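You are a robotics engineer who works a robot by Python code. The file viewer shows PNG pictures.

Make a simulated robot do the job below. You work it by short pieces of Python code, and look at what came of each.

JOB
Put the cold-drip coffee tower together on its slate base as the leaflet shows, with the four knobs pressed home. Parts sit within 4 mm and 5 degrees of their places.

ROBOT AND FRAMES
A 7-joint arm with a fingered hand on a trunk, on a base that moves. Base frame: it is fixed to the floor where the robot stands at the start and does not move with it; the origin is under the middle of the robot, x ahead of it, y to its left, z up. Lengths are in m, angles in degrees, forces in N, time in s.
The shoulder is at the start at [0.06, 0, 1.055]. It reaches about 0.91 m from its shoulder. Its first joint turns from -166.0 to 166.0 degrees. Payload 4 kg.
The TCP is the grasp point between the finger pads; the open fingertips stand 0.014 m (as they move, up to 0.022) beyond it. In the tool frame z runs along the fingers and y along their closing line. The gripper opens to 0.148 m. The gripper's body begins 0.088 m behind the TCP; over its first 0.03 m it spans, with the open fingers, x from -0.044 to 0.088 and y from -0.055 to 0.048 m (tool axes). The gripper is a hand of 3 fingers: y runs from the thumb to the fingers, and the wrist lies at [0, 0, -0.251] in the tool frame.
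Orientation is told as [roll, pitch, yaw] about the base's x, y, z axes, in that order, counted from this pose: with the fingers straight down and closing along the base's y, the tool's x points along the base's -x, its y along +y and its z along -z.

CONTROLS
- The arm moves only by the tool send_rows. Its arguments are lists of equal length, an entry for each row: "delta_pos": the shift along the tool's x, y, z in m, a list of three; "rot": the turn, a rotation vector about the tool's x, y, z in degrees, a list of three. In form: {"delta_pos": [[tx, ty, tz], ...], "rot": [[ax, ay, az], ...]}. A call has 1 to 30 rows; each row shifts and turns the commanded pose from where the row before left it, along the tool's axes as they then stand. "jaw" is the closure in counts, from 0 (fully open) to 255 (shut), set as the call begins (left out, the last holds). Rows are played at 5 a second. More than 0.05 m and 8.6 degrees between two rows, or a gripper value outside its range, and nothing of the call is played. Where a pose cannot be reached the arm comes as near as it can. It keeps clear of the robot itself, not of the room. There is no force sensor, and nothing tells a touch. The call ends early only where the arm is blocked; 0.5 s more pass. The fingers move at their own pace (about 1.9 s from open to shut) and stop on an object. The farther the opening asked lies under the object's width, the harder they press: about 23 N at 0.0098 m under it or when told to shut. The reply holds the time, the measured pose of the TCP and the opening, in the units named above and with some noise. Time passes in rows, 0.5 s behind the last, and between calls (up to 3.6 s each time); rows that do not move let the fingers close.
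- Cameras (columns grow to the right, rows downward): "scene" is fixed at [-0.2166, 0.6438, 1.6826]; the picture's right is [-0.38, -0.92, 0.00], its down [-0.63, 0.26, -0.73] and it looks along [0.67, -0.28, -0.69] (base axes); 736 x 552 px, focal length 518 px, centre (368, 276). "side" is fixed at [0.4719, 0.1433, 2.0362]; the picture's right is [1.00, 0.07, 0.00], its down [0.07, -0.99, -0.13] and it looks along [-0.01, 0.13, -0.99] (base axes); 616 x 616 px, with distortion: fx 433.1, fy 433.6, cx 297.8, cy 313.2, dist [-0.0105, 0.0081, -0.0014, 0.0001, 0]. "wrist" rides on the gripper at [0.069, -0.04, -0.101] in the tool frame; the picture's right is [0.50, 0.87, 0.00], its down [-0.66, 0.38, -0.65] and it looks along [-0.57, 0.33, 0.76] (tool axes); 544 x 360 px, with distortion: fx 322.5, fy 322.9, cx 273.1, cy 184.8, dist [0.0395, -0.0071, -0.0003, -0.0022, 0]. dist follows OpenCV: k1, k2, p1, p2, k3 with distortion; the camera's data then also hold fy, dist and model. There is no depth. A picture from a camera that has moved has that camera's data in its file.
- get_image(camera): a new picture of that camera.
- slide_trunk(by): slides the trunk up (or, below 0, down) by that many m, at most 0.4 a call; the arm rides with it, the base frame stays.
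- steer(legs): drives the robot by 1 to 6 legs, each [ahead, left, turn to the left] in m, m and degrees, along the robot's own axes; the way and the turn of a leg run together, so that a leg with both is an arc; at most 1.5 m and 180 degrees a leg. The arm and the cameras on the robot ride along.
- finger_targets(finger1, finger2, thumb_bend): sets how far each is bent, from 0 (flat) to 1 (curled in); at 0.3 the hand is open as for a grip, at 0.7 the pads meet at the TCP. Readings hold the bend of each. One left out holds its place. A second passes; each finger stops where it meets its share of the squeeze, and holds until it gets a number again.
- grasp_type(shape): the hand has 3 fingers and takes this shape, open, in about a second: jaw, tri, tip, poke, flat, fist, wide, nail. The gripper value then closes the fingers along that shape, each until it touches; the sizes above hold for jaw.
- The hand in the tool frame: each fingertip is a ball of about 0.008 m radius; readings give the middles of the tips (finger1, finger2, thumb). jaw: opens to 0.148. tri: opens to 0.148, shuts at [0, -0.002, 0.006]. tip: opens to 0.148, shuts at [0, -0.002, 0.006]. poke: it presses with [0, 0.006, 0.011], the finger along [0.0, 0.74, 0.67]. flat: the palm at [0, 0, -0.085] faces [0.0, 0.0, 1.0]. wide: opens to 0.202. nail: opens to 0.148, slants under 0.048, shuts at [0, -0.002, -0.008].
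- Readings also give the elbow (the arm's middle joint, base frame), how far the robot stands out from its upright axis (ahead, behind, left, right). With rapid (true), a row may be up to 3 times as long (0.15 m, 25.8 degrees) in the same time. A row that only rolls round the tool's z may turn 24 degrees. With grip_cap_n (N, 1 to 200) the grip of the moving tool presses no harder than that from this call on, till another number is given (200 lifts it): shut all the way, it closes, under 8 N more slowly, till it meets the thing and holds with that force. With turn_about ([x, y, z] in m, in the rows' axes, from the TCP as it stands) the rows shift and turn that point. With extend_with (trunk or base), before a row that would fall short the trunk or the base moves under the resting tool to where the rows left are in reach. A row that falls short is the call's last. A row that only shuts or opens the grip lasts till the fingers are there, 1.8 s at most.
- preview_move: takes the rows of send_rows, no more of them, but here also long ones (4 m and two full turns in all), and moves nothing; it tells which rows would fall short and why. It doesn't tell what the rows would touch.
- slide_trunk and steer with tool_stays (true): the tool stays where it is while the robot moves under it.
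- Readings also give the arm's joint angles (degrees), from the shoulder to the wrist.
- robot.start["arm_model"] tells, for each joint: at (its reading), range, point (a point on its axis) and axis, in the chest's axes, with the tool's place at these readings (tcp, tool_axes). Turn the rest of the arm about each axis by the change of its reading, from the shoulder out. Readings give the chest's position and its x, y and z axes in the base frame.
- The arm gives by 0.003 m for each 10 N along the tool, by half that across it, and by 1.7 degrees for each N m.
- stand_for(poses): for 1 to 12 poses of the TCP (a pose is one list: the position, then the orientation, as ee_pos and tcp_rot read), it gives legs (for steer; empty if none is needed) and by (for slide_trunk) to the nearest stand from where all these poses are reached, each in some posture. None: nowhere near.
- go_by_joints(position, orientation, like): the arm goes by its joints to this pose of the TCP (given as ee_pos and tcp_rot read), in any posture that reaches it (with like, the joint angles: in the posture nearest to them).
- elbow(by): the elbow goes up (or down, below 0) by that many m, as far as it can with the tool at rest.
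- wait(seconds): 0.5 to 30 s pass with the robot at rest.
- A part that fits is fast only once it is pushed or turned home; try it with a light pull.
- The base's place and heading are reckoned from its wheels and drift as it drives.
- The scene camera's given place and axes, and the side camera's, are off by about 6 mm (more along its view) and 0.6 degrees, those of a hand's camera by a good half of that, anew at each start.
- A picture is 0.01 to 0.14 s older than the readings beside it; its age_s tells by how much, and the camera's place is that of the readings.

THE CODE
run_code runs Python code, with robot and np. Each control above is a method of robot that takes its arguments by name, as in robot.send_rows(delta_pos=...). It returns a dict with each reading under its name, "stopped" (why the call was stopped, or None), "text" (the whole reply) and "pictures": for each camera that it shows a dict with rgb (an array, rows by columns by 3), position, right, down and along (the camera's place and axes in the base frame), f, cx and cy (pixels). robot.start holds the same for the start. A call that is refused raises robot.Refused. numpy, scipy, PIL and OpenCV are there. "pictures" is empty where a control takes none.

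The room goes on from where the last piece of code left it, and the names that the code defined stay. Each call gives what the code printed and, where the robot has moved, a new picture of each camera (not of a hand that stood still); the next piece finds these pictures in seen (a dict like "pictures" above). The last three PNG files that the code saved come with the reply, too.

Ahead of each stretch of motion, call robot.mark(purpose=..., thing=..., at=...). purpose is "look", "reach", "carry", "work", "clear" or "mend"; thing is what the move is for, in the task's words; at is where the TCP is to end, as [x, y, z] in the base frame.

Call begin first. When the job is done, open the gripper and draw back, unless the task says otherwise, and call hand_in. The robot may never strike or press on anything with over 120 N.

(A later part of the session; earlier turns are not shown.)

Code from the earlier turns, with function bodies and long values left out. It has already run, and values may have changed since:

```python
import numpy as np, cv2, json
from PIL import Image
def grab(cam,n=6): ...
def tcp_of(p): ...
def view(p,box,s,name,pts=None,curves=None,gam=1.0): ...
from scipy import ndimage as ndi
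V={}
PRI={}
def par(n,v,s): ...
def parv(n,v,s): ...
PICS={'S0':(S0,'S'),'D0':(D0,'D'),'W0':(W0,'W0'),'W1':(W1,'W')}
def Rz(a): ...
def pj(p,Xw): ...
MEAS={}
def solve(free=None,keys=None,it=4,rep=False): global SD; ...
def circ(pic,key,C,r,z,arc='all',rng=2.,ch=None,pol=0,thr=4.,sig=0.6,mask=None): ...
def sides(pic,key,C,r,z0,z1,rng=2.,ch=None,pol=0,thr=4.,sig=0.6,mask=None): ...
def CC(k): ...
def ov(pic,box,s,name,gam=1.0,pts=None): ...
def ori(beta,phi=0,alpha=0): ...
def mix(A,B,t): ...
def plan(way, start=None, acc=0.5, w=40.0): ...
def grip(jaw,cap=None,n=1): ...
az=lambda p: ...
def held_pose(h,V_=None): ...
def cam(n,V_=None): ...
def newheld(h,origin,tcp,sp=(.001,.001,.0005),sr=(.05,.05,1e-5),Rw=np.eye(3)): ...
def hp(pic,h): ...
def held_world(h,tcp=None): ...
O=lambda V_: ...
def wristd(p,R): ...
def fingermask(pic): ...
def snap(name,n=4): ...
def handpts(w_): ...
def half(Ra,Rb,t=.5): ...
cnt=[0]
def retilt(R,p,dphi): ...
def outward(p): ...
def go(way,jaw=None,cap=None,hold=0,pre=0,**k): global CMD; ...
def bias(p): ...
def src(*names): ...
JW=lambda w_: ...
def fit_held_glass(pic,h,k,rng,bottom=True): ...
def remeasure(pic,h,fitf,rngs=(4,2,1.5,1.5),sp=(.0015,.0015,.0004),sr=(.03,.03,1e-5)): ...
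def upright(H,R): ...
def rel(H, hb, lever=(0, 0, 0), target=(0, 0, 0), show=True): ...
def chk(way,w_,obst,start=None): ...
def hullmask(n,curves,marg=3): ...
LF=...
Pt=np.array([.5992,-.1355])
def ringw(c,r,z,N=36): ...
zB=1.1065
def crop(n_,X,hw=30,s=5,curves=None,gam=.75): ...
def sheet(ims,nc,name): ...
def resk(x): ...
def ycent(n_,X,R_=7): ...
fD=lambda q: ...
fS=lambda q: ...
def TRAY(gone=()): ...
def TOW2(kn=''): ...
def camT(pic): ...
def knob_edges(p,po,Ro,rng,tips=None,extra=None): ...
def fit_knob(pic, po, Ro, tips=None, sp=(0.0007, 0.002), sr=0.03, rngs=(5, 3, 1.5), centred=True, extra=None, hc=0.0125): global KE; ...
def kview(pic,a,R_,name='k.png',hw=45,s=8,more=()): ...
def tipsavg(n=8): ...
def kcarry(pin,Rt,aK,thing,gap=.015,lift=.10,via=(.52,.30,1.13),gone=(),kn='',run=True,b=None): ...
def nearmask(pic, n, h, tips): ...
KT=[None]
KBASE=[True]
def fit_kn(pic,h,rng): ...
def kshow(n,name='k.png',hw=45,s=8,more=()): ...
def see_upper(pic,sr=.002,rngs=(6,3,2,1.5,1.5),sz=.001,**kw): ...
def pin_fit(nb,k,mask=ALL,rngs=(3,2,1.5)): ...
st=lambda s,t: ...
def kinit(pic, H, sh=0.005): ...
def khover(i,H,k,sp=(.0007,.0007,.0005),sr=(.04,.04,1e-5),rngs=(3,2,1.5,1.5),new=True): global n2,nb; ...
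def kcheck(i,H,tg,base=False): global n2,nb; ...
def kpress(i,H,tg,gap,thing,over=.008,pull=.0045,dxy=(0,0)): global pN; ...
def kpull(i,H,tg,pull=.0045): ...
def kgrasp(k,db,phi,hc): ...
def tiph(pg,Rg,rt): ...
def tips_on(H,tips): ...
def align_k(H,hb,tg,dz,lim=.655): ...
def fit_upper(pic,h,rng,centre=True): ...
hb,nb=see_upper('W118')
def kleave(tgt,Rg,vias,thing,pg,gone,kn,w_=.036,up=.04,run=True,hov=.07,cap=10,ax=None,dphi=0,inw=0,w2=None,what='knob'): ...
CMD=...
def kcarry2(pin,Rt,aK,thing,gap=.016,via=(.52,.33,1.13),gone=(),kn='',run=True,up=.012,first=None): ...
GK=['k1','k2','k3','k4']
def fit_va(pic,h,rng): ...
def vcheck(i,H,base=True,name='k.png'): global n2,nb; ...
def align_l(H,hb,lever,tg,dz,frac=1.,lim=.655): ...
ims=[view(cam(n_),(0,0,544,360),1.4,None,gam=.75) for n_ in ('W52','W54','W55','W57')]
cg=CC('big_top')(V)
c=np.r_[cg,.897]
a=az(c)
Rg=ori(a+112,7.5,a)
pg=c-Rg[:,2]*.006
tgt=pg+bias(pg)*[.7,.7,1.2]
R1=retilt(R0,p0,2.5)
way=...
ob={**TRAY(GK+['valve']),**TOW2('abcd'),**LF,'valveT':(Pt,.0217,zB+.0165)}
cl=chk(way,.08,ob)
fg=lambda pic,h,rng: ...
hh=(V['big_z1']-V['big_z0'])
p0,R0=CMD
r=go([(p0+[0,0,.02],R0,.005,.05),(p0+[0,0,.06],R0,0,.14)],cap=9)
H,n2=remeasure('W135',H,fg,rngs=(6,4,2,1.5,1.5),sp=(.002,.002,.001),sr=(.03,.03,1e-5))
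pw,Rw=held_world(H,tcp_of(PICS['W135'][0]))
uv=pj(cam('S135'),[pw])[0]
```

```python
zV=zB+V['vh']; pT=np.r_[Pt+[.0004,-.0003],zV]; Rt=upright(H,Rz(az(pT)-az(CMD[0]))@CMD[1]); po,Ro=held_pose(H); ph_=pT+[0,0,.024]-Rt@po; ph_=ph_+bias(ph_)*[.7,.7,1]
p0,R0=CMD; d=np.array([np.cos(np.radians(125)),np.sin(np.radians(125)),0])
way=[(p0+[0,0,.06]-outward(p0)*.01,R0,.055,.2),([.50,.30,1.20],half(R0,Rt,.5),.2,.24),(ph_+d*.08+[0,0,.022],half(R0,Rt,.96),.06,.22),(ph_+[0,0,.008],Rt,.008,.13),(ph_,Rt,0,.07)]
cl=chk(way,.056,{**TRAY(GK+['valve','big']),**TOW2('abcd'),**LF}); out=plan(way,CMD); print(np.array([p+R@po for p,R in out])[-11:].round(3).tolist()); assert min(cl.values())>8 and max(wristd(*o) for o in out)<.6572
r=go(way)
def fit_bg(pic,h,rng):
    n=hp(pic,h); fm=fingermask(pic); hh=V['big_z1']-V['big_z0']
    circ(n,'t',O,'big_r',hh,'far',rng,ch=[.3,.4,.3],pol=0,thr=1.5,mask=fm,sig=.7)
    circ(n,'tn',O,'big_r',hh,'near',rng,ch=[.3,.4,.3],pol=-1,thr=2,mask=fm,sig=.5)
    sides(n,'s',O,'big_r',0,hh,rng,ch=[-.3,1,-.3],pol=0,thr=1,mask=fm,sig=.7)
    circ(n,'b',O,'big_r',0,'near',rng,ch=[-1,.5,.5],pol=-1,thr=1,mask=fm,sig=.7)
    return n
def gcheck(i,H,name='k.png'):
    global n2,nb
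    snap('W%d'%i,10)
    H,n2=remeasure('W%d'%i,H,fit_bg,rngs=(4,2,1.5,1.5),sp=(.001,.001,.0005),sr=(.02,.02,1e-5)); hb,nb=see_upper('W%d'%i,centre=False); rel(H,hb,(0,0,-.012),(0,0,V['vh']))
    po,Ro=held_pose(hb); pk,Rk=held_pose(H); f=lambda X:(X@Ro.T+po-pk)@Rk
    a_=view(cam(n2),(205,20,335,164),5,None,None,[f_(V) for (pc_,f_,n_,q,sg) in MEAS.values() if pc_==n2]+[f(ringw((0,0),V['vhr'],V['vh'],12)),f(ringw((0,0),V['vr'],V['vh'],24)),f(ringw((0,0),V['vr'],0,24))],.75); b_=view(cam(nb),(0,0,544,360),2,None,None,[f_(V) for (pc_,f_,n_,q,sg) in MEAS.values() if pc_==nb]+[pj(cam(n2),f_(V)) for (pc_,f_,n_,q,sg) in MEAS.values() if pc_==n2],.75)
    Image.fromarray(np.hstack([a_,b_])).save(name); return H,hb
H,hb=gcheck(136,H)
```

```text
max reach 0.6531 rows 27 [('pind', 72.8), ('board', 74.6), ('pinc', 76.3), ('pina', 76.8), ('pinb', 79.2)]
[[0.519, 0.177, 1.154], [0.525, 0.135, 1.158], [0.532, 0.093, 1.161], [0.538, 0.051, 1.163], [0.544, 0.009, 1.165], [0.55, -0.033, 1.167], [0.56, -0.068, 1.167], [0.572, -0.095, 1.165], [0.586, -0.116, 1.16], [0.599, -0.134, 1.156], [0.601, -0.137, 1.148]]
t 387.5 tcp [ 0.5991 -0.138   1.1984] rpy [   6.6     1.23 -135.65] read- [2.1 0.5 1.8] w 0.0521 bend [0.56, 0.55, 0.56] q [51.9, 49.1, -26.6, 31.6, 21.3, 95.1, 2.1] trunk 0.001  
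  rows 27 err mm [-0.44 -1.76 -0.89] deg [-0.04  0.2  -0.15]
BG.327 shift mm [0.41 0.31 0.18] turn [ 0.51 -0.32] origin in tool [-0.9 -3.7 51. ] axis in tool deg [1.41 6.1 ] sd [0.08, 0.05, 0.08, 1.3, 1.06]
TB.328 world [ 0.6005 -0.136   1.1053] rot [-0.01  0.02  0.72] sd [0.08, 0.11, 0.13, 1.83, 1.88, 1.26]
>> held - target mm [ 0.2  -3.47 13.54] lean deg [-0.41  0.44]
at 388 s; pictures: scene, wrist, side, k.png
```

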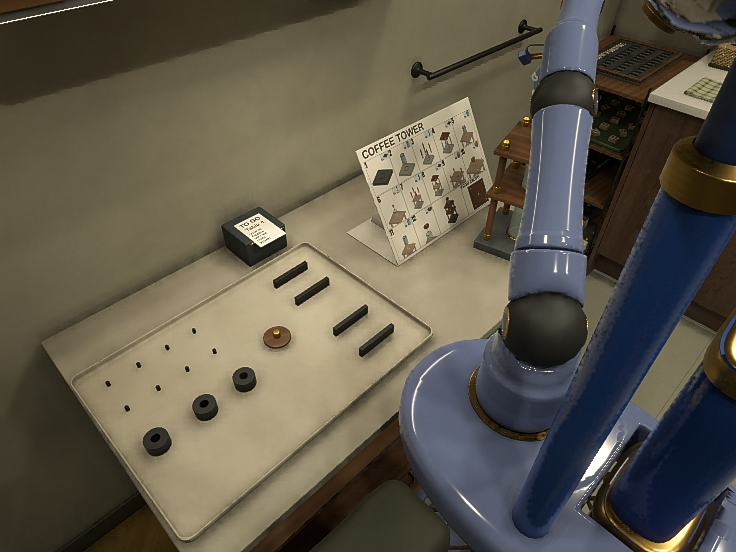

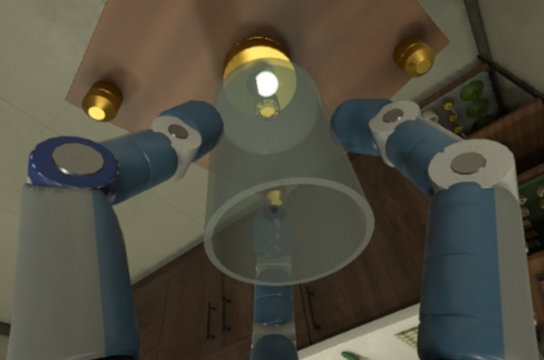

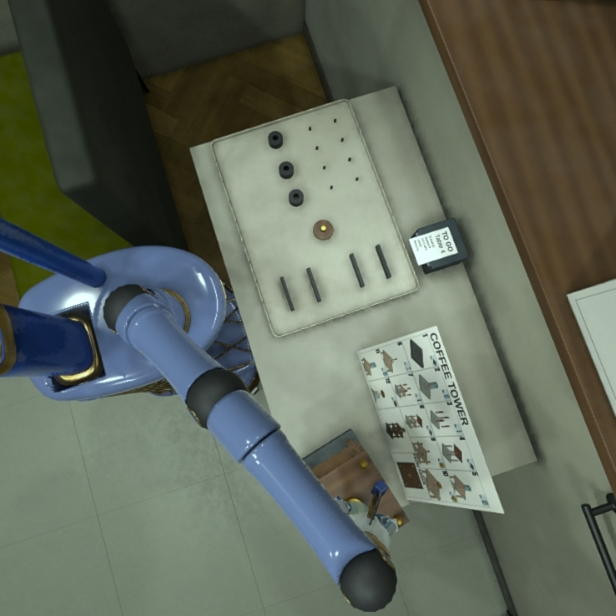

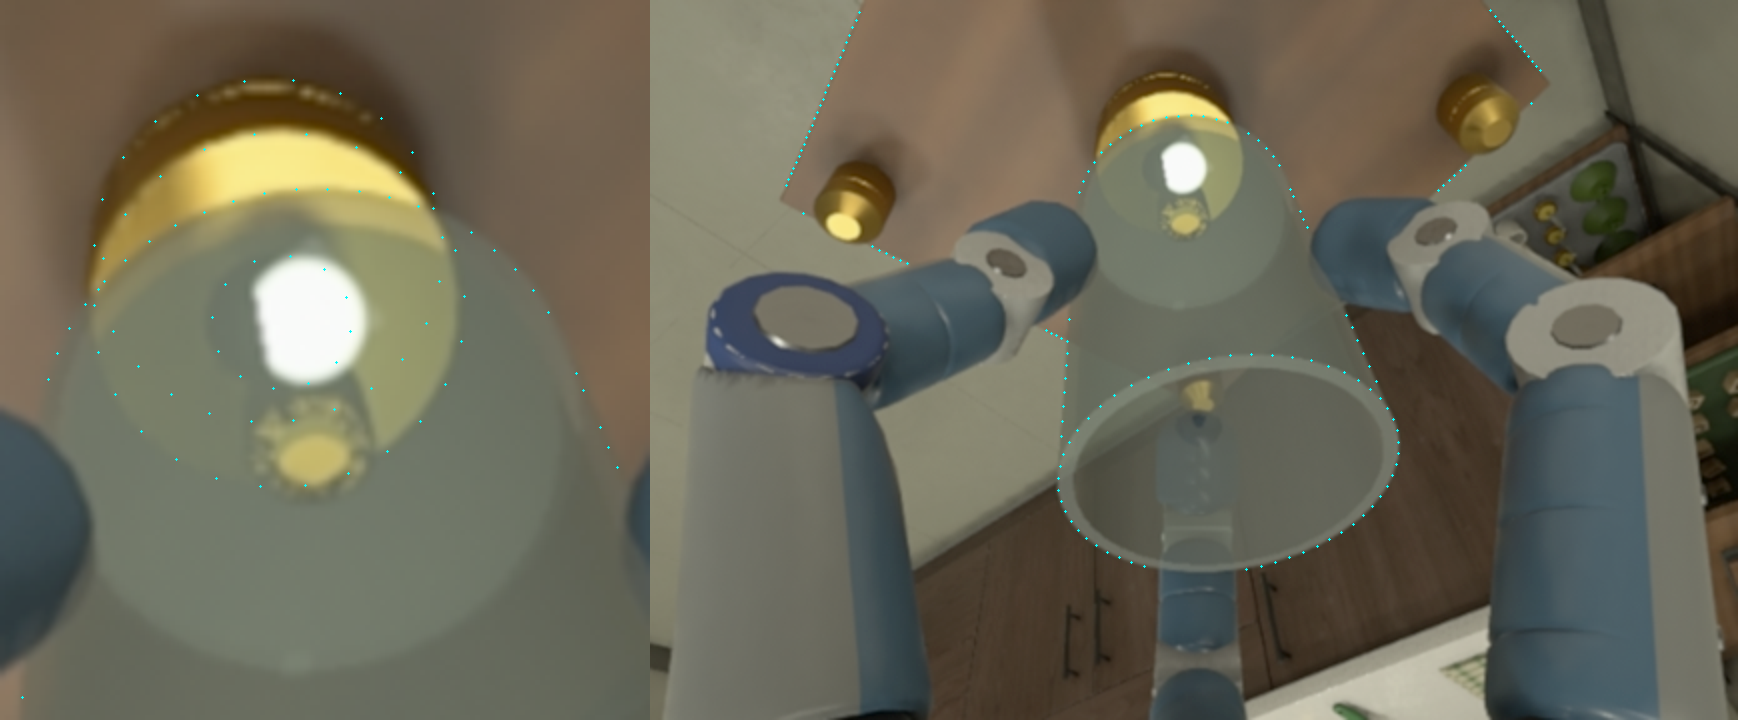

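```python
def valve_at(nb):
    cnt[0]+=1; q='uv%d_'%cnt[0]; parv(q,[0,0],.0015); C=lambda V_:np.array([V_[q+'0'],V_[q+'1']])
    for rr in (3,2,1.5):
        circ(nb,'vt',C,lambda V_:V_['vr']-.0002,'vh','near',rr,ch=[.5,.5,0],pol=-1,thr=5,sig=.6); circ(nb,'vf',C,'vr','vh','far',rr,ch=[-.5,-.5,1],pol=1,thr=2,sig=.6); sides(nb,'vs',C,'vr',0,'vh',rr,ch=[-.5,-.5,1],pol=1,thr=2,sig=.6)
        solve(free=[q],keys=[k_ for k_ in MEAS if k_[0]==nb and k_[2] in('vt','vf','vs')],it=3)
    print('valve offset mm',(C(V)*1000).round(2),[round(float(SD[q+i])*1000,2) for i in '01']); return np.r_[C(V),V['vh']]
tg=valve_at(nb); view(cam(nb),(205,20,335,164),6,'k0.png',None,[f_(V) for (pc_,f_,n_,q,sg) in MEAS.values() if pc_==nb],.75); assert np.linalg.norm(tg[:2])<.0016
rel(H,hb,(0,0,-.012),tg)
p1,R1=align_l(H,hb,(0,0,-.012),tg,.005,frac=.7,lim=.656); p2=p1-[0,0,.012]
r=go([(p1,R1,.002,.04),(p2,R1,0,.012)])
H,hb=gcheck(137,H)
```

```text
valve offset mm [-0.67 -0.11] [0.07, 0.07]
k0.png origin 205 20 scale 6
>> held - target mm [ 0.68 -3.94 13.54] lean deg [-0.41  0.44]
left lean 0.0 tilt 6.4
t 389.0 tcp [ 0.5973 -0.1341  1.1783] rpy [   6.57    1.22 -135.63] read- [2.3 1.3 0.5] w 0.0521 bend [0.56, 0.55, 0.56] q [49.5, 46.4, -26.9, 41.0, 20.4, 89.0, 0.9] trunk 0.001  
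  rows 6 err mm [-1.8  -1.43 -0.49] deg [-0.32 -0.06 -0.13]
BG.330 shift mm [-0.03  0.25  0.06] turn [0.03 0.12] origin in tool [-0.6 -3.6 51. ] axis in tool deg [1.29 6.13] sd [0.08, 0.05, 0.09, 1.27, 1.04]
TB.331 world [ 0.5994 -0.135   1.1062] rot [-0.01  0.01  0.7 ] sd [0.08, 0.1, 0.15, 1.76, 1.82, 1.34]
>> held - target mm [-0.06 -0.35 -7.47] lean deg [-0.19  0.02]
at 389 s; pictures: scene, wrist, side, k0.png, k.png
```

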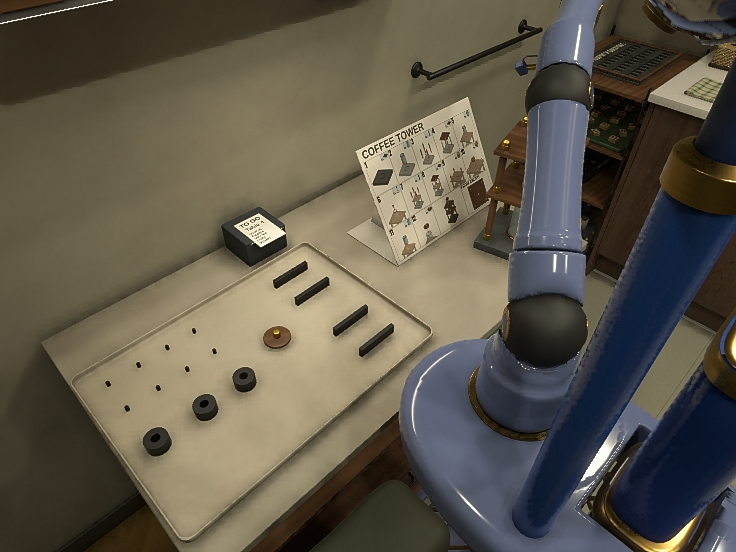

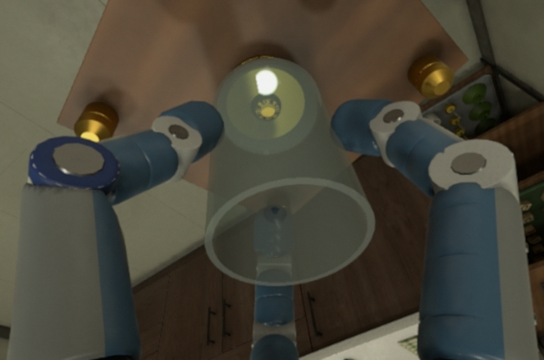

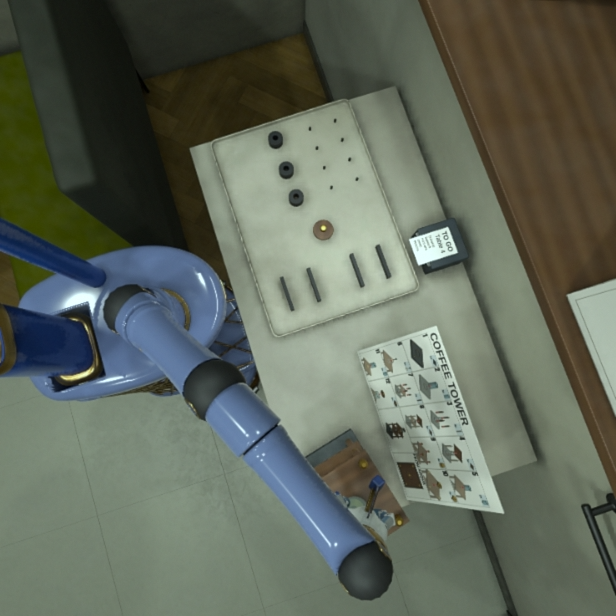

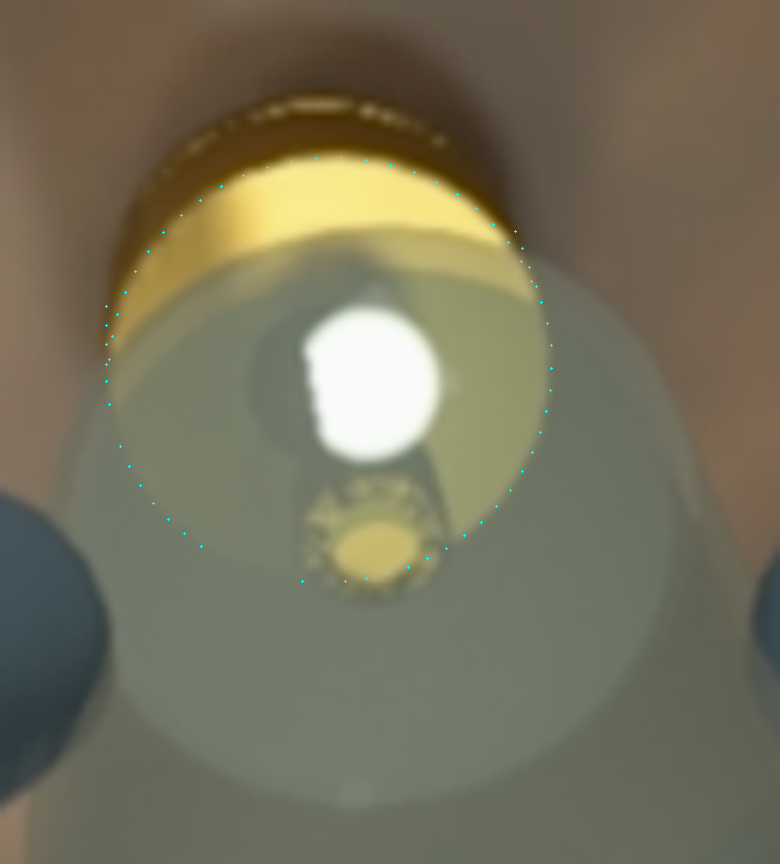

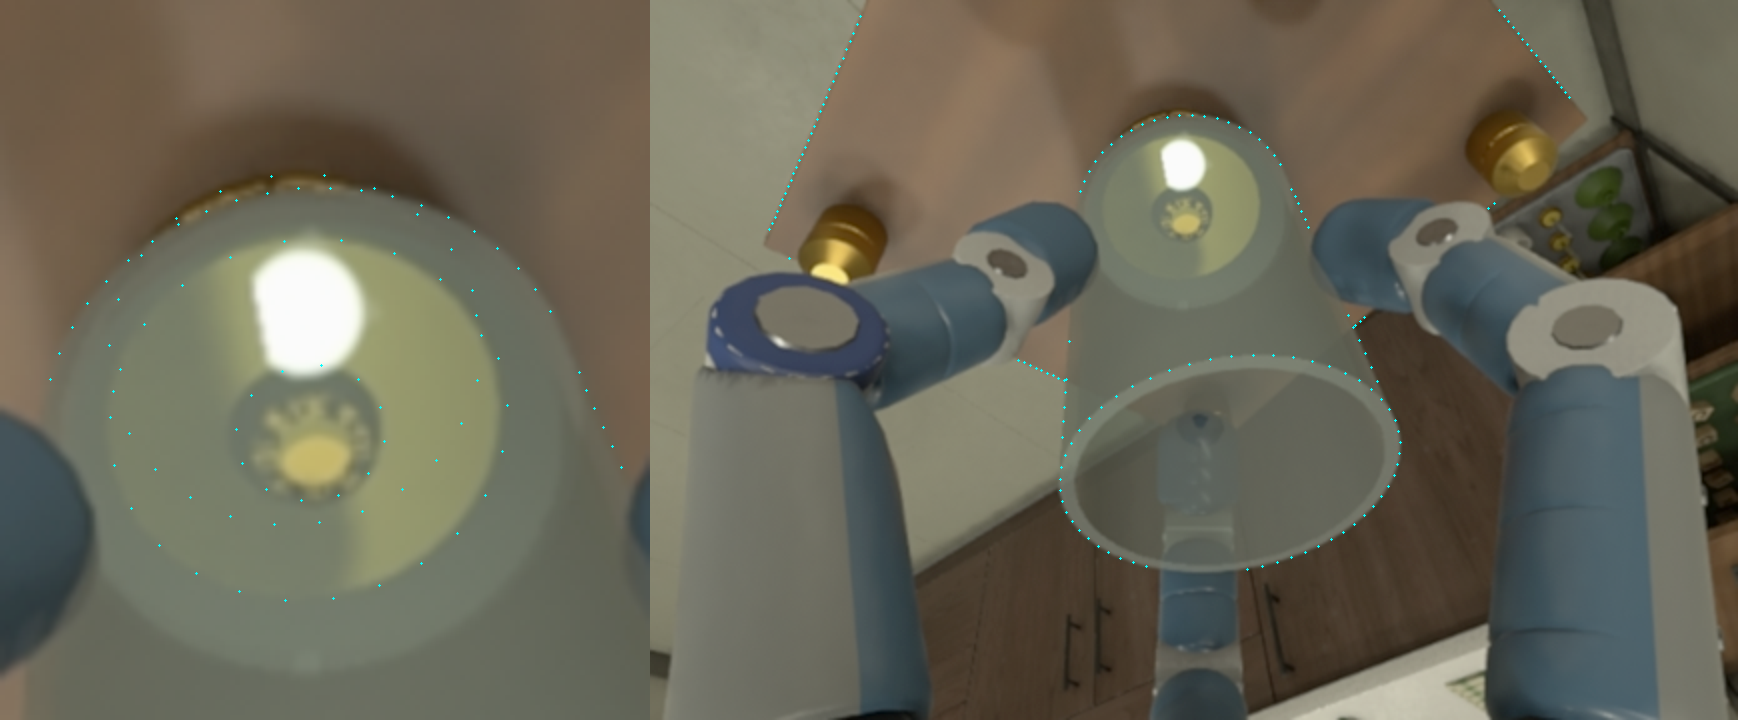

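```python
p0,R0=CMD
r=go([(p0+[0,0,-.005],R0,0,.012)])
H,hb=gcheck(138,H)
```

```text
t 389.9 tcp [ 0.5979 -0.1323  1.1743] rpy [   6.66    1.23 -135.59] read- [ 1.  -0.6  0.8] w 0.0522 bend [0.56, 0.55, 0.56] q [49.1, 46.0, -27.0, 42.6, 20.3, 87.9, 0.7] trunk 0.001  
  rows 3 err mm [-1.22  0.36  0.49] deg [-0.39 -0.13 -0.09]
BG.332 shift mm [0.01 0.29 0.36] turn [-0.41 -0.  ] origin in tool [-0.6 -3.6 50.6] axis in tool deg [1.5  6.49] sd [0.08, 0.05, 0.08, 1.25, 1.02]
TB.333 world [ 0.6005 -0.1333  1.1056] rot [-0.01  0.01  0.75] sd [0.07, 0.09, 0.14, 1.75, 1.8, 1.29]
>> held - target mm [ -0.72  -0.33 -10.55] lean deg [ 0.21 -0.08]
at 390 s; pictures: scene, wrist, side, k.png
```

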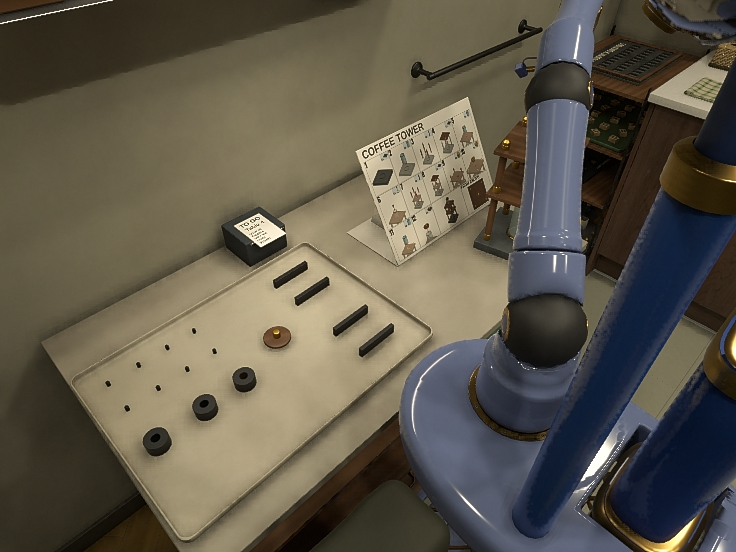

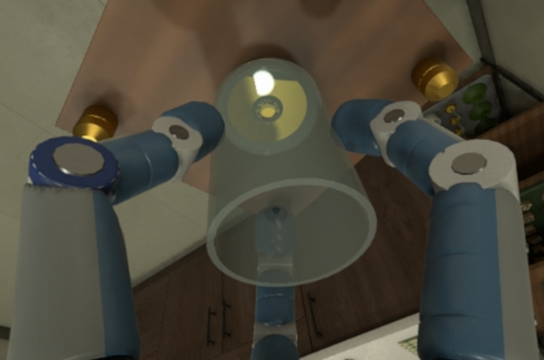

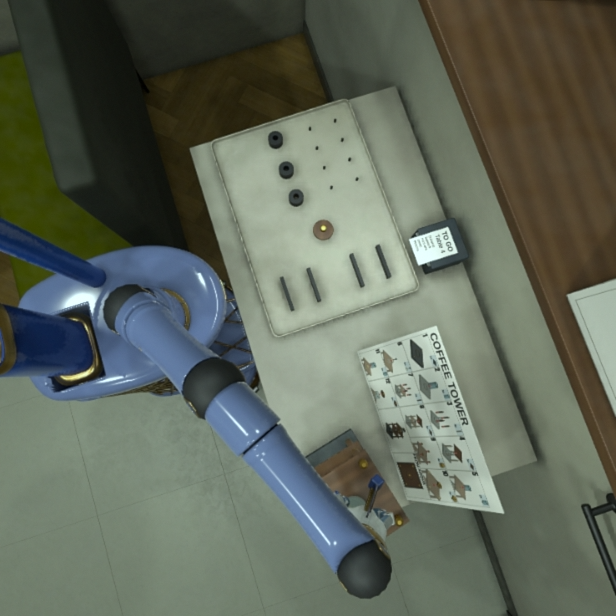

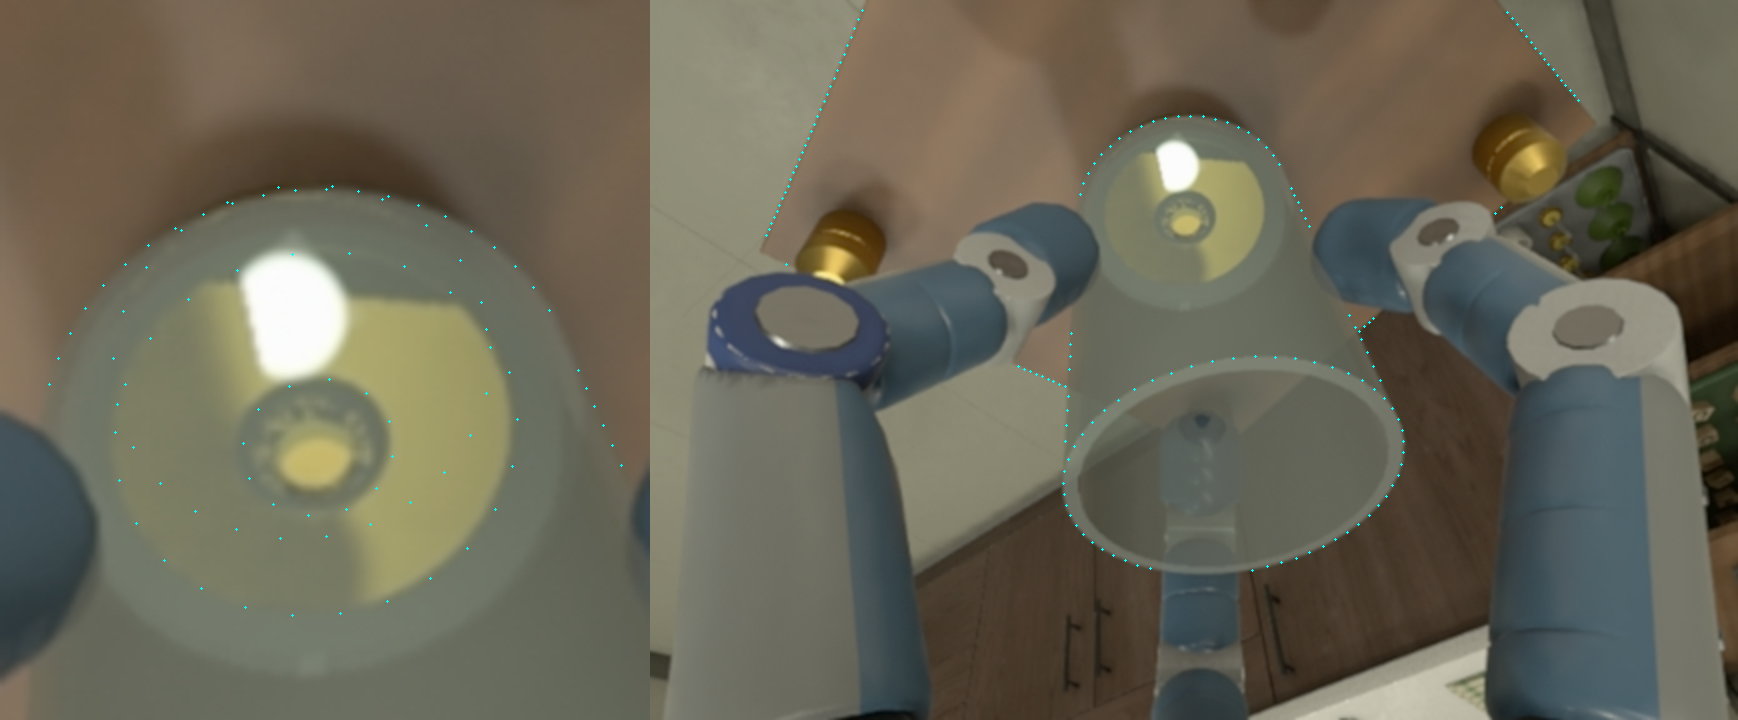

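```python
cl_=CC('lid')(V); found=[]
for n_ in PICS:
    if '@' in n_ or n_[0]!='W': continue
    p=cam(n_); X=np.r_[cl_,.84]; v=X-p['position']; d=np.linalg.norm(v)
    if v@p['along']/d<.7: continue
    uv=pj(p,[X])[0]
    if 20<uv[0]<524 and 20<uv[1]<340 and d<.36: found.append((round(d,3),n_))
print(sorted(found))
sheet([crop(n_,np.r_[cl_,.84],55,3.2) for d,n_ in sorted(found)[:12]],4,'a.png')
```

```text
[(np.float64(0.172), 'W101'), (np.float64(0.172), 'W102'), (np.float64(0.24), 'W129'), (np.float64(0.244), 'W66'), (np.float64(0.244), 'W67'), (np.float64(0.277), 'W130'), (np.float64(0.311), 'W78'), (np.float64(0.311), 'W79'), (np.float64(0.338), 'W52'), (np.float64(0.338), 'W53'), (np.float64(0.339), 'W9'), (np.float64(0.348), 'W84'), (np.float64(0.35), 'W85')]
at 390 s; pictures: a.png
```

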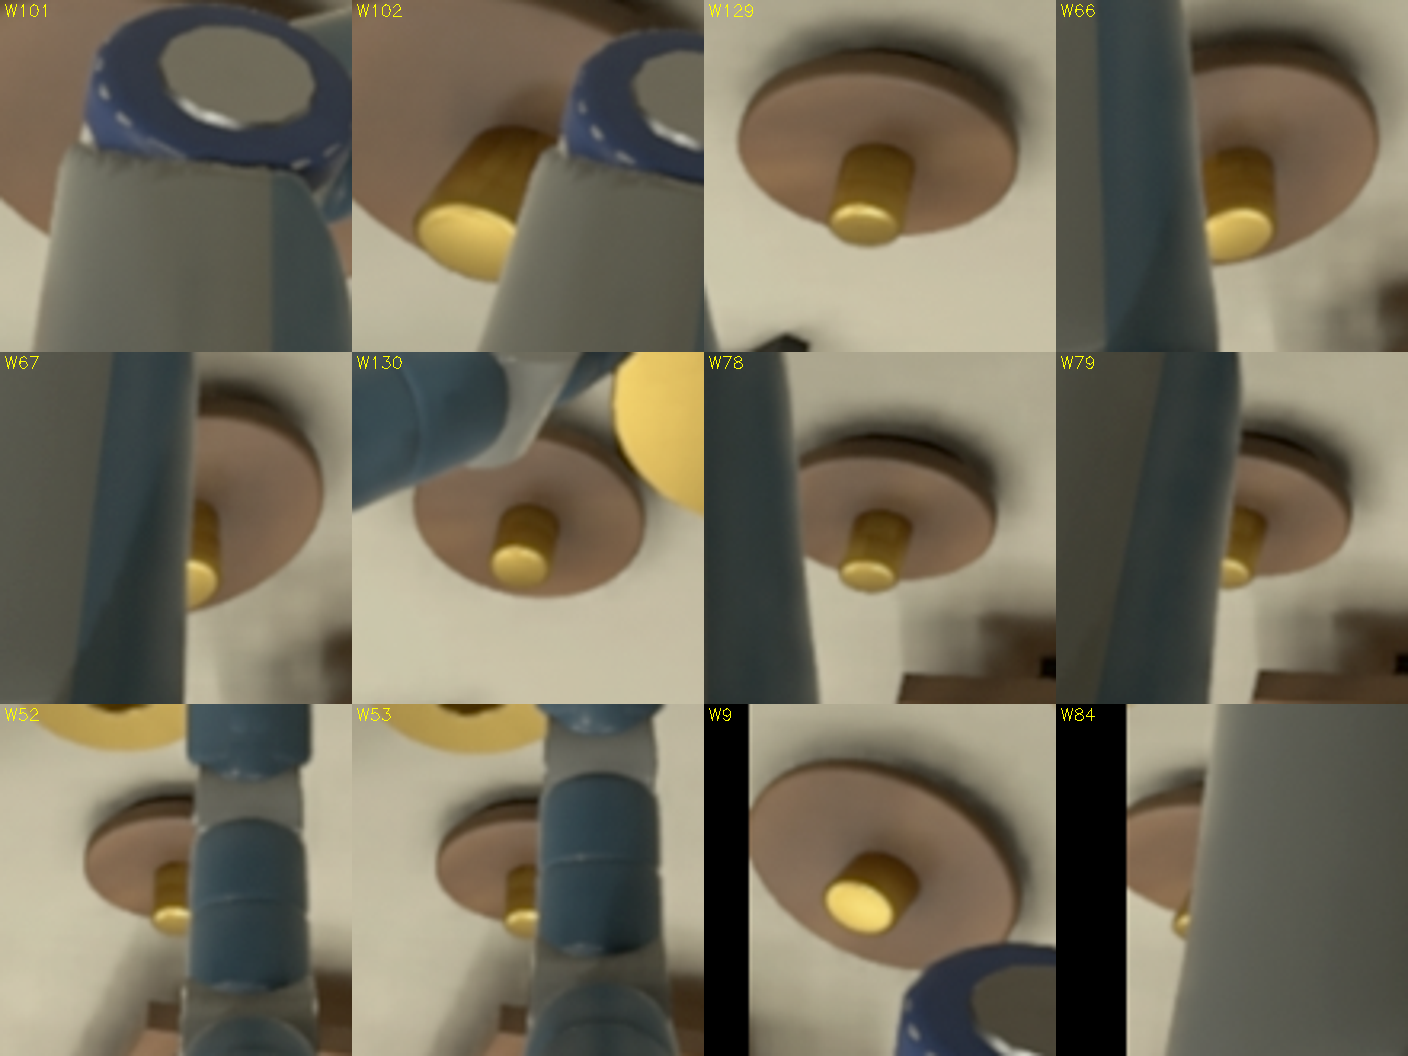

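```python
par('lk_r',.0078,.001); par('lk_h',.018,.003); par('ld_t',.006,.002); PRI['lid_r']=(V['lid_r'],.001); PRI['lid_z']=(V['lid_z'],.002)
LP=['W129','W130','W78','W9','W66','W102']; Cl=CC('lid'); ztop=lambda V_:V_['lid_z']+V_['lk_h']; zbot=lambda V_:V_['lid_z']-V_['ld_t']
def greymask(n_):
    im=ndi.gaussian_filter(PICS[n_][0]['rgb'].astype(float),(.7,.7,0)); mk=((im[...,0]-im[...,2])/(im[...,0]+im[...,2]+1)<.065).astype(np.uint8); mk=cv2.dilate(cv2.morphologyEx(mk,cv2.MORPH_OPEN,np.ones((5,5))),np.ones((7,7)))
    return lambda uv:(mk[np.clip(uv[:,1].astype(int),0,359),np.clip(uv[:,0].astype(int),0,543)]==0)&(uv[:,0]>3)
for rr in (5,3,2,1.5):
    for n_ in LP:
        m=greymask(n_); hm=hullmask(n_,[ringw(Cl(V),V['lk_r'],V['lid_z']),ringw(Cl(V),V['lk_r'],ztop(V))],3)
        circ(n_,'Ldf',Cl,'lid_r','lid_z','far',rr,ch=[0,.5,.5],pol=1,thr=3,mask=lambda uv:m(uv)&hm(uv),sig=.4)
        circ(n_,'Ldn',Cl,'lid_r','lid_z','near',min(rr,2.5),ch=[.5,.3,.2],pol=-1,thr=3,mask=m,sig=.8)
        sides(n_,'Lks',Cl,'lk_r','lid_z',ztop,rr,ch=[-.3,-.3,1],pol=1,thr=3,mask=m,sig=.4)
        circ(n_,'Lkb',Cl,'lk_r','lid_z','near',rr,ch=[-.3,-.3,1],pol=1,thr=3,mask=m,sig=.4)
        circ(n_,'Lkt',Cl,'lk_r',ztop,'far',rr,ch=[-.3,-.3,1],pol=1,thr=3,mask=m,sig=.4)
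        circ(n_,'Ldb',Cl,'lid_r',zbot,'near',min(rr,2.5),ch=[1,-1,0],pol=-1,thr=1.5,mask=m,sig=1.)
    solve(free=['lid_','lk_','ld_t']+['n'+n_ for n_ in LP],keys=[k for k in MEAS if k[0] in LP and str(k[2])[:2] in('Ld','Lk')],it=3)
print({k:round(V[k],4) for k in('lid_0','lid_1','lid_z','lid_r','lk_r','lk_h','ld_t')})
sheet([crop(n_,np.r_[cl_,.84],55,4.2,[f(V) for k,(pc_,f,a,q,sg) in MEAS.items() if pc_==n_ and str(k[2])[:2] in('Ld','Lk')]) for n_ in LP],3,'a.png')
```

```text
{'lid_0': np.float64(0.5092), 'lid_1': np.float64(0.5444), 'lid_z': np.float64(0.8363), 'lid_r': np.float64(0.0293), 'lk_r': np.float64(0.0076), 'lk_h': np.float64(0.0159), 'ld_t': np.float64(0.0059)}
at 390 s; pictures: a.png
```

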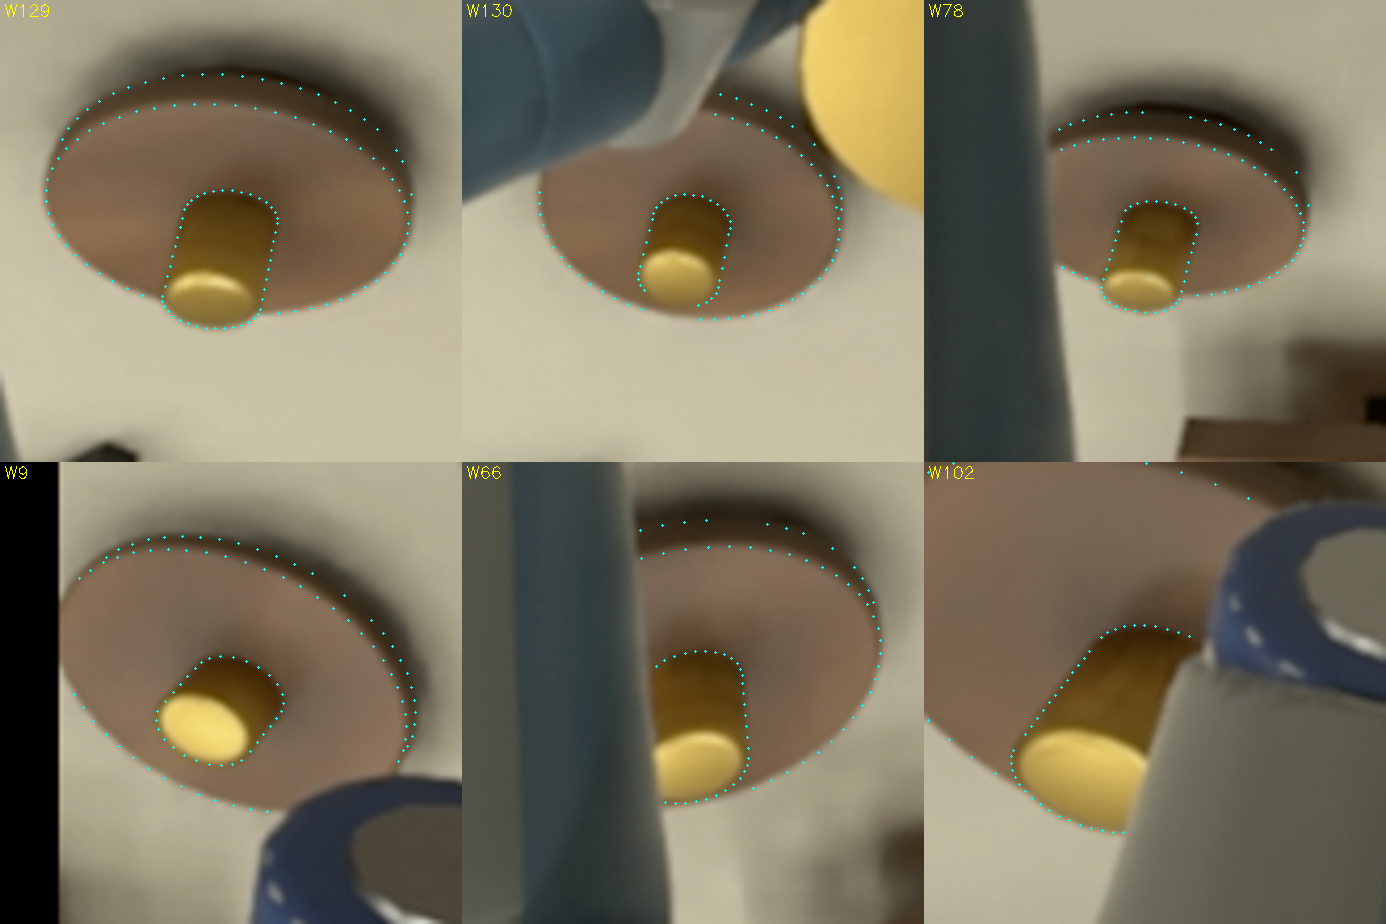

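```python
zG=zV+.0885; cl_=CC('lid')(V); c=np.r_[cl_,V['lid_z']+.0155]; a=az(c); Rg=ori(a+114,13.5,a); pg=c-Rg[:,2]*.006; tgt=pg+bias(pg)*[.6,.6,1.2]
p0,R0=CMD; R1=retilt(R0,p0,7); pU=np.r_[p0[:2],1.25]
obT={**TOW2('abcd'),**LF}
# clearance to the glass wall (a tube) on the way up
w1=[(pU,R1,0,.12)]; out=plan(w1,CMD); mn=1
for o in [mix(out[i],out[i+1],t) for i in range(len(out)-1) for t in (0,.25,.5,.75)]+[out[-1]]:
    Hp=handpts(.084); Q=o[0]+Hp[:,:3]@o[1].T; dh=np.maximum(np.linalg.norm(Q[:,:2]-Pt,axis=1)-.029,0); mn=min(mn,(np.hypot(dh,np.maximum(Q[:,2]-zG,0))-Hp[:,3]).min())
print('glass clearance',mn,max(wristd(*o) for o in out)); assert mn>.005 and max(wristd(*o) for o in out)<.657
way=[([.54,.02,1.25],half(R1,Rg,.15),.1,.24),([.50,.42,1.06],half(R1,Rg,.8),.2,.24),(tgt+[0,0,.07],Rg,.04,.24),(tgt,Rg,0,.1)]
ob={**TRAY(GK+['valve','big','lid','lidk']),**obT,'glassU':(Pt,.029,zG)}
for w_ in (.084,.055,.03): cl=chk(way,w_,ob,start=(pU,R1)); assert min(cl.values())>5
robot.mark(purpose='clear',thing='big glass',at=pU.round(4).tolist())
r=grip(JW(.084),10); r=go(w1)
robot.mark(purpose='reach',thing='lid',at=(pg-[0,0,.0035]).round(4).tolist())
r=go(way,jaw=JW(.031))
snap('W139',8); PICS['D139']=(grab('side',24),'D'); PICS['S139']=(grab('scene',24),'S')
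def fit_lid(pic,h,rng):
    n=hp(pic,h); m0=nearmask(pic,n,h,KT[0]); fm=greymask(pic); m=lambda uv:m0(uv)&fm(uv); hm=hullmask(n,[ringw((0,0),V['lk_r'],0),ringw((0,0),V['lk_r'],V['lk_h'])],3)
    circ(n,'df',O,'lid_r',0,'far',rng,ch=[-1,.6,.4],pol=1,thr=1.5,mask=lambda uv:m(uv)&hm(uv),sig=.5)
    circ(n,'dn',O,'lid_r',0,'near',min(rng,2.5),ch=[.5,.3,.2],pol=-1,thr=2,mask=m,sig=.8)
    if KBASE[0]: circ(n,'db',O,'lid_r',-V['ld_t'],'near',min(rng,3),ch=[-1,.6,.4],pol=1,thr=1.5,mask=m,sig=.7)
    sides(n,'ks',O,'lk_r',0,'lk_h',rng,ch=[-.3,-.3,1],pol=1,thr=3,mask=m0,sig=.4)
    circ(n,'kb',O,'lk_r',0,'near',rng,ch=[-.3,-.3,1],pol=1,thr=3,mask=m0,sig=.4)
    circ(n,'kt',O,'lk_r','lk_h','far',rng,ch=[-.3,-.3,1],pol=1,thr=3,mask=m0,sig=.4)
    return n
newheld('LD',np.r_[cl_,V['lid_z']],tcp_of(PICS['W139'][0])); KT[0]=np.array(r['fingertips']); KBASE[0]=False
H,n2=remeasure('W139','LD',fit_lid,rngs=(6,4,2,1.5),sp=(.002,.002,.0007),sr=(.003,.003,1e-5)); kshow(n2,hw=90,s=4.5); tips_on(H,r['fingertips'])
Image.fromarray(np.hstack([view(cam(n_),(475,75,600,275),5,None,gam=.8) for n_ in ('S134','S139')])).save('m.png')
```

```text
glass clearance 0.010440282934902154 0.6481008944192768
max reach 0.6481 rows 21 [('glassU', 21.5), ('tpS4', 75.8), ('pinc', 108.4), ('pinb', 110.4), ('board', 116.1)]
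max reach 0.6481 rows 21 [('glassU', 17.4), ('tpS4', 87.8), ('pinb', 110.8), ('pinc', 113.8), ('board', 119.7)]
max reach 0.6481 rows 21 [('glassU', 19.4), ('tpS4', 91.9), ('pinb', 110.3), ('pinc', 118.5), ('board', 121.7)]
t 391.3 tcp [ 0.5976 -0.1336  1.1727] rpy [   6.51    1.29 -135.64] read- [ 1.8 -1.4  1.1] w 0.0831 bend [0.47, 0.47, 0.47] q [49.1, 46.0, -27.0, 42.7, 20.3, 87.8, 0.6] trunk 0.001  
  tips [[0.0431, 0.0246, 0.0057], [-0.0425, 0.025, 0.0067], [0.0002, -0.0497, 0.0059]]
t 392.7 tcp [ 0.5988 -0.1323  1.25  ] rpy [  13.24    2.34 -135.3 ] read- [ 1.1 -0.9  0.5] w 0.0833 bend [0.47, 0.47, 0.47] q [49.9, 41.9, -27.1, 36.6, 20.2, 90.7, 1.7] trunk 0.001  
  rows 5 err mm [-0.32  0.36  0.01] deg [-0.04  0.02 -0.03]
t 397.4 tcp [0.5079 0.5419 0.8592] rpy [ 13.33   1.41 -58.15] read- [1.6 1.7 1.8] w 0.0311 bend [0.62, 0.62, 0.62] q [-13.8, 43.7, 2.4, 108.3, -6.2, 14.6, 11.5] trunk 0.001  
  rows 21 err mm [-1.16 -2.46  0.34] deg [-0.04  0.09 -0.13]
LD.334 shift mm [-0.5  -0.08 -0.94] turn [-0.01 -0.01] origin in tool [ 1.1 -3.7 23.6] axis in tool deg [ 1.43 13.2 ] sd [0.16, 0.05, 0.19, 2.35, 2.33]
k.png origin 180 54 scale 4.5
tips: radius [21.  24.5 23.2] height [21.5 21.3 12.4]
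at 397 s; pictures: scene, wrist, side, k.png, m.png
```

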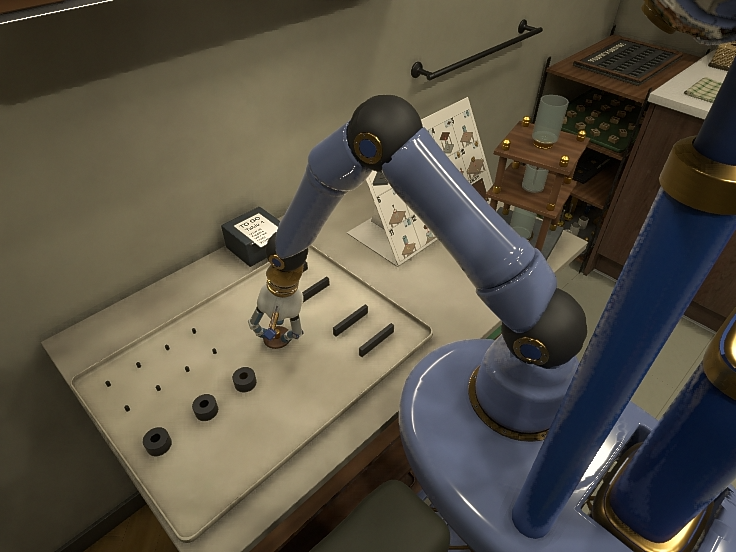

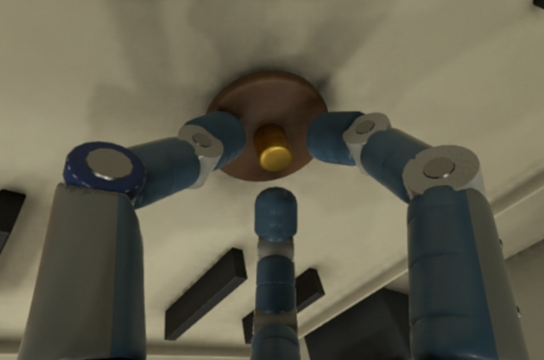

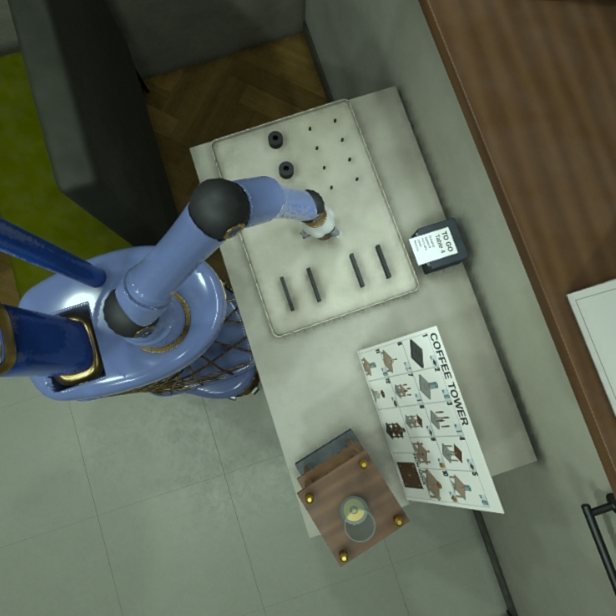

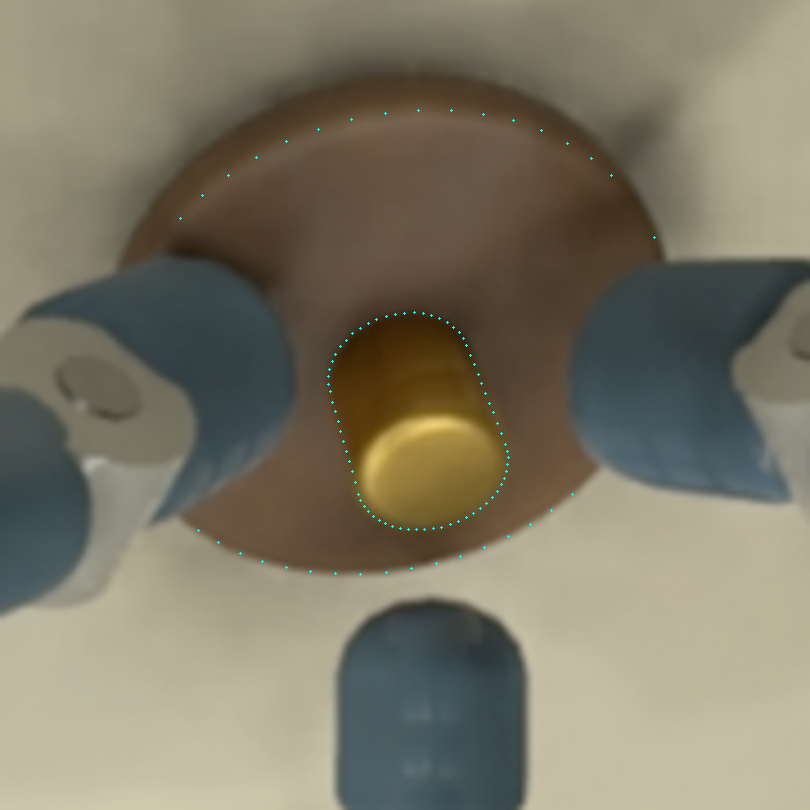

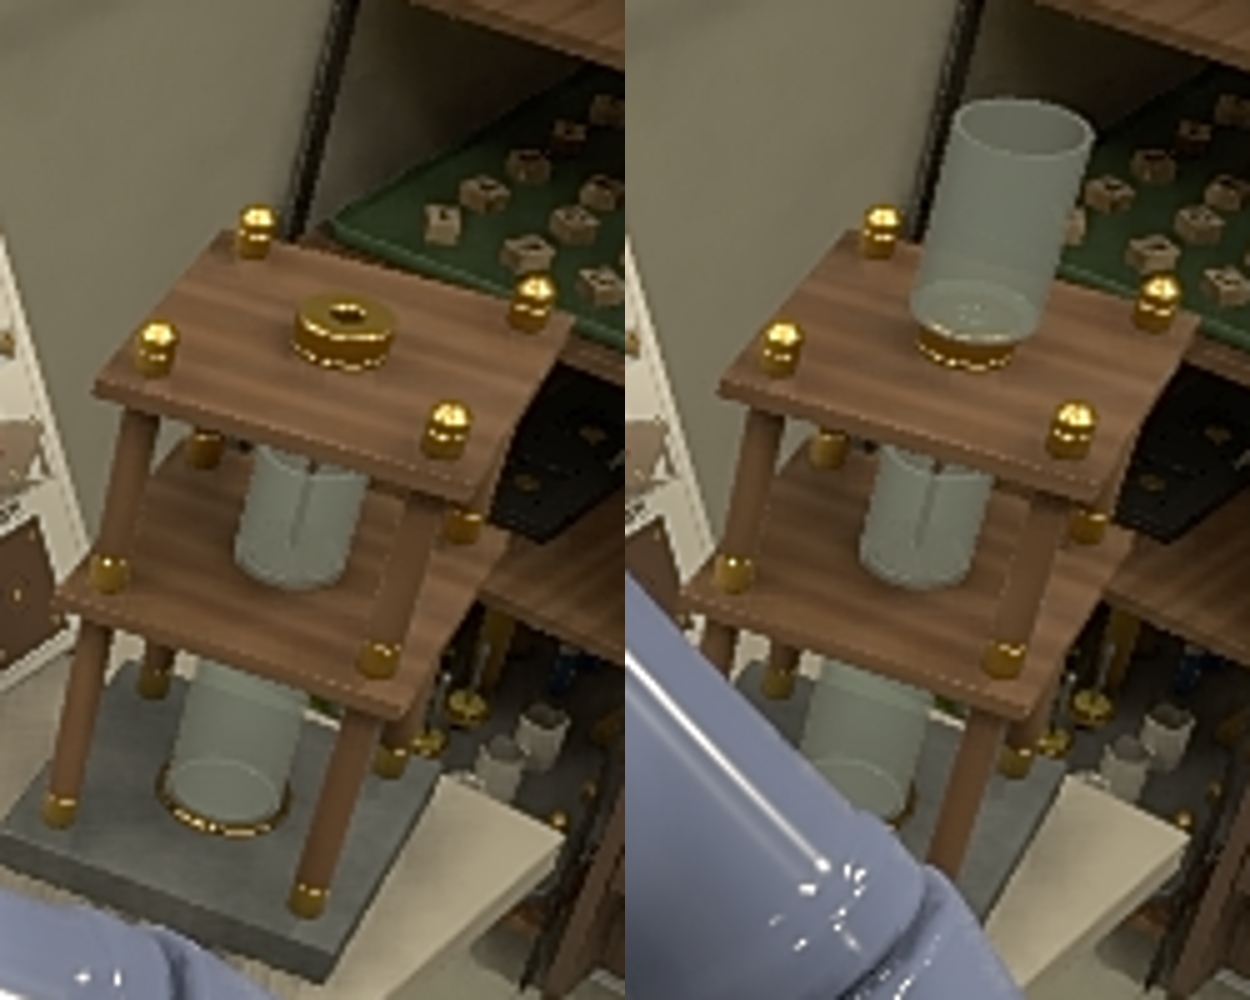

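```python
p0,R0=CMD; a_=np.radians(110)
r=go([(p0+np.array([np.cos(a_),np.sin(a_),0])*.0012-[0,0,.0065],R0,0,.025)],jaw=JW(.022),cap=5)
tp=tcp_of(grab('wrist',1)); newheld('LD',np.r_[cl_,V['lid_z']-.0005],tp); tips_on('LD',r['fingertips'])
r=grip(255,6)
snap('W140',6); KT[0]=np.array(r['fingertips'])
H,n2=remeasure('W140','LD',fit_lid,rngs=(7,4,2,1.5),sp=(.002,.002,.0005),sr=(.03,.03,1e-5)); kshow(n2,hw=90,s=4.5); tips_on(H,r['fingertips'])
pw,Rw=held_world(H,tcp_of(PICS['W140'][0])); print(pw,np.degrees(np.arcsin(Rw[:2,2])))
```

```text
t 398.3 tcp [0.5089 0.5448 0.8533] rpy [ 13.39   1.29 -58.19] read- [ 1.1 -1.1 -0.2] w 0.0239 bend [0.67, 0.67, 0.65] q [-14.1, 44.7, 2.2, 108.0, -6.2, 14.0, 11.6] trunk 0.001  
  rows 2 err mm [ 0.22 -0.66  0.94] deg [-0.11 -0.02 -0.17]
tips: radius [16.  15.2 12.2] height [15.7 16.6  9.9]
t 398.8 tcp [0.5089 0.5447 0.8533] rpy [ 13.45   1.3  -58.19] read- [ 1.  -1.1 -0.1] w 0.0203 bend [0.68, 0.67, 0.65] q [-14.1, 44.7, 2.2, 108.0, -6.2, 13.9, 11.6] trunk 0.001  
  tips [[0.0135, 0.007, 0.0038], [-0.0135, 0.0066, 0.0037], [-0.0001, -0.0129, 0.0047]]
LD.335 shift mm [2.23 2.28 0.51] turn [-0.04 -0.18] origin in tool [-0.1 -0.9 17.2] axis in tool deg [ 1.42 13.13] sd [0.21, 0.08, 0.22, 7.22, 6.32]
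k.png origin 184 66 scale 4.5
tips: radius [14.  14.4 14.6] height [15.2 14.6  9.4]
[0.5114 0.5466 0.8364] [-0.2305 -0.0015]
at 399 s; pictures: scene, wrist, side, k.png
```

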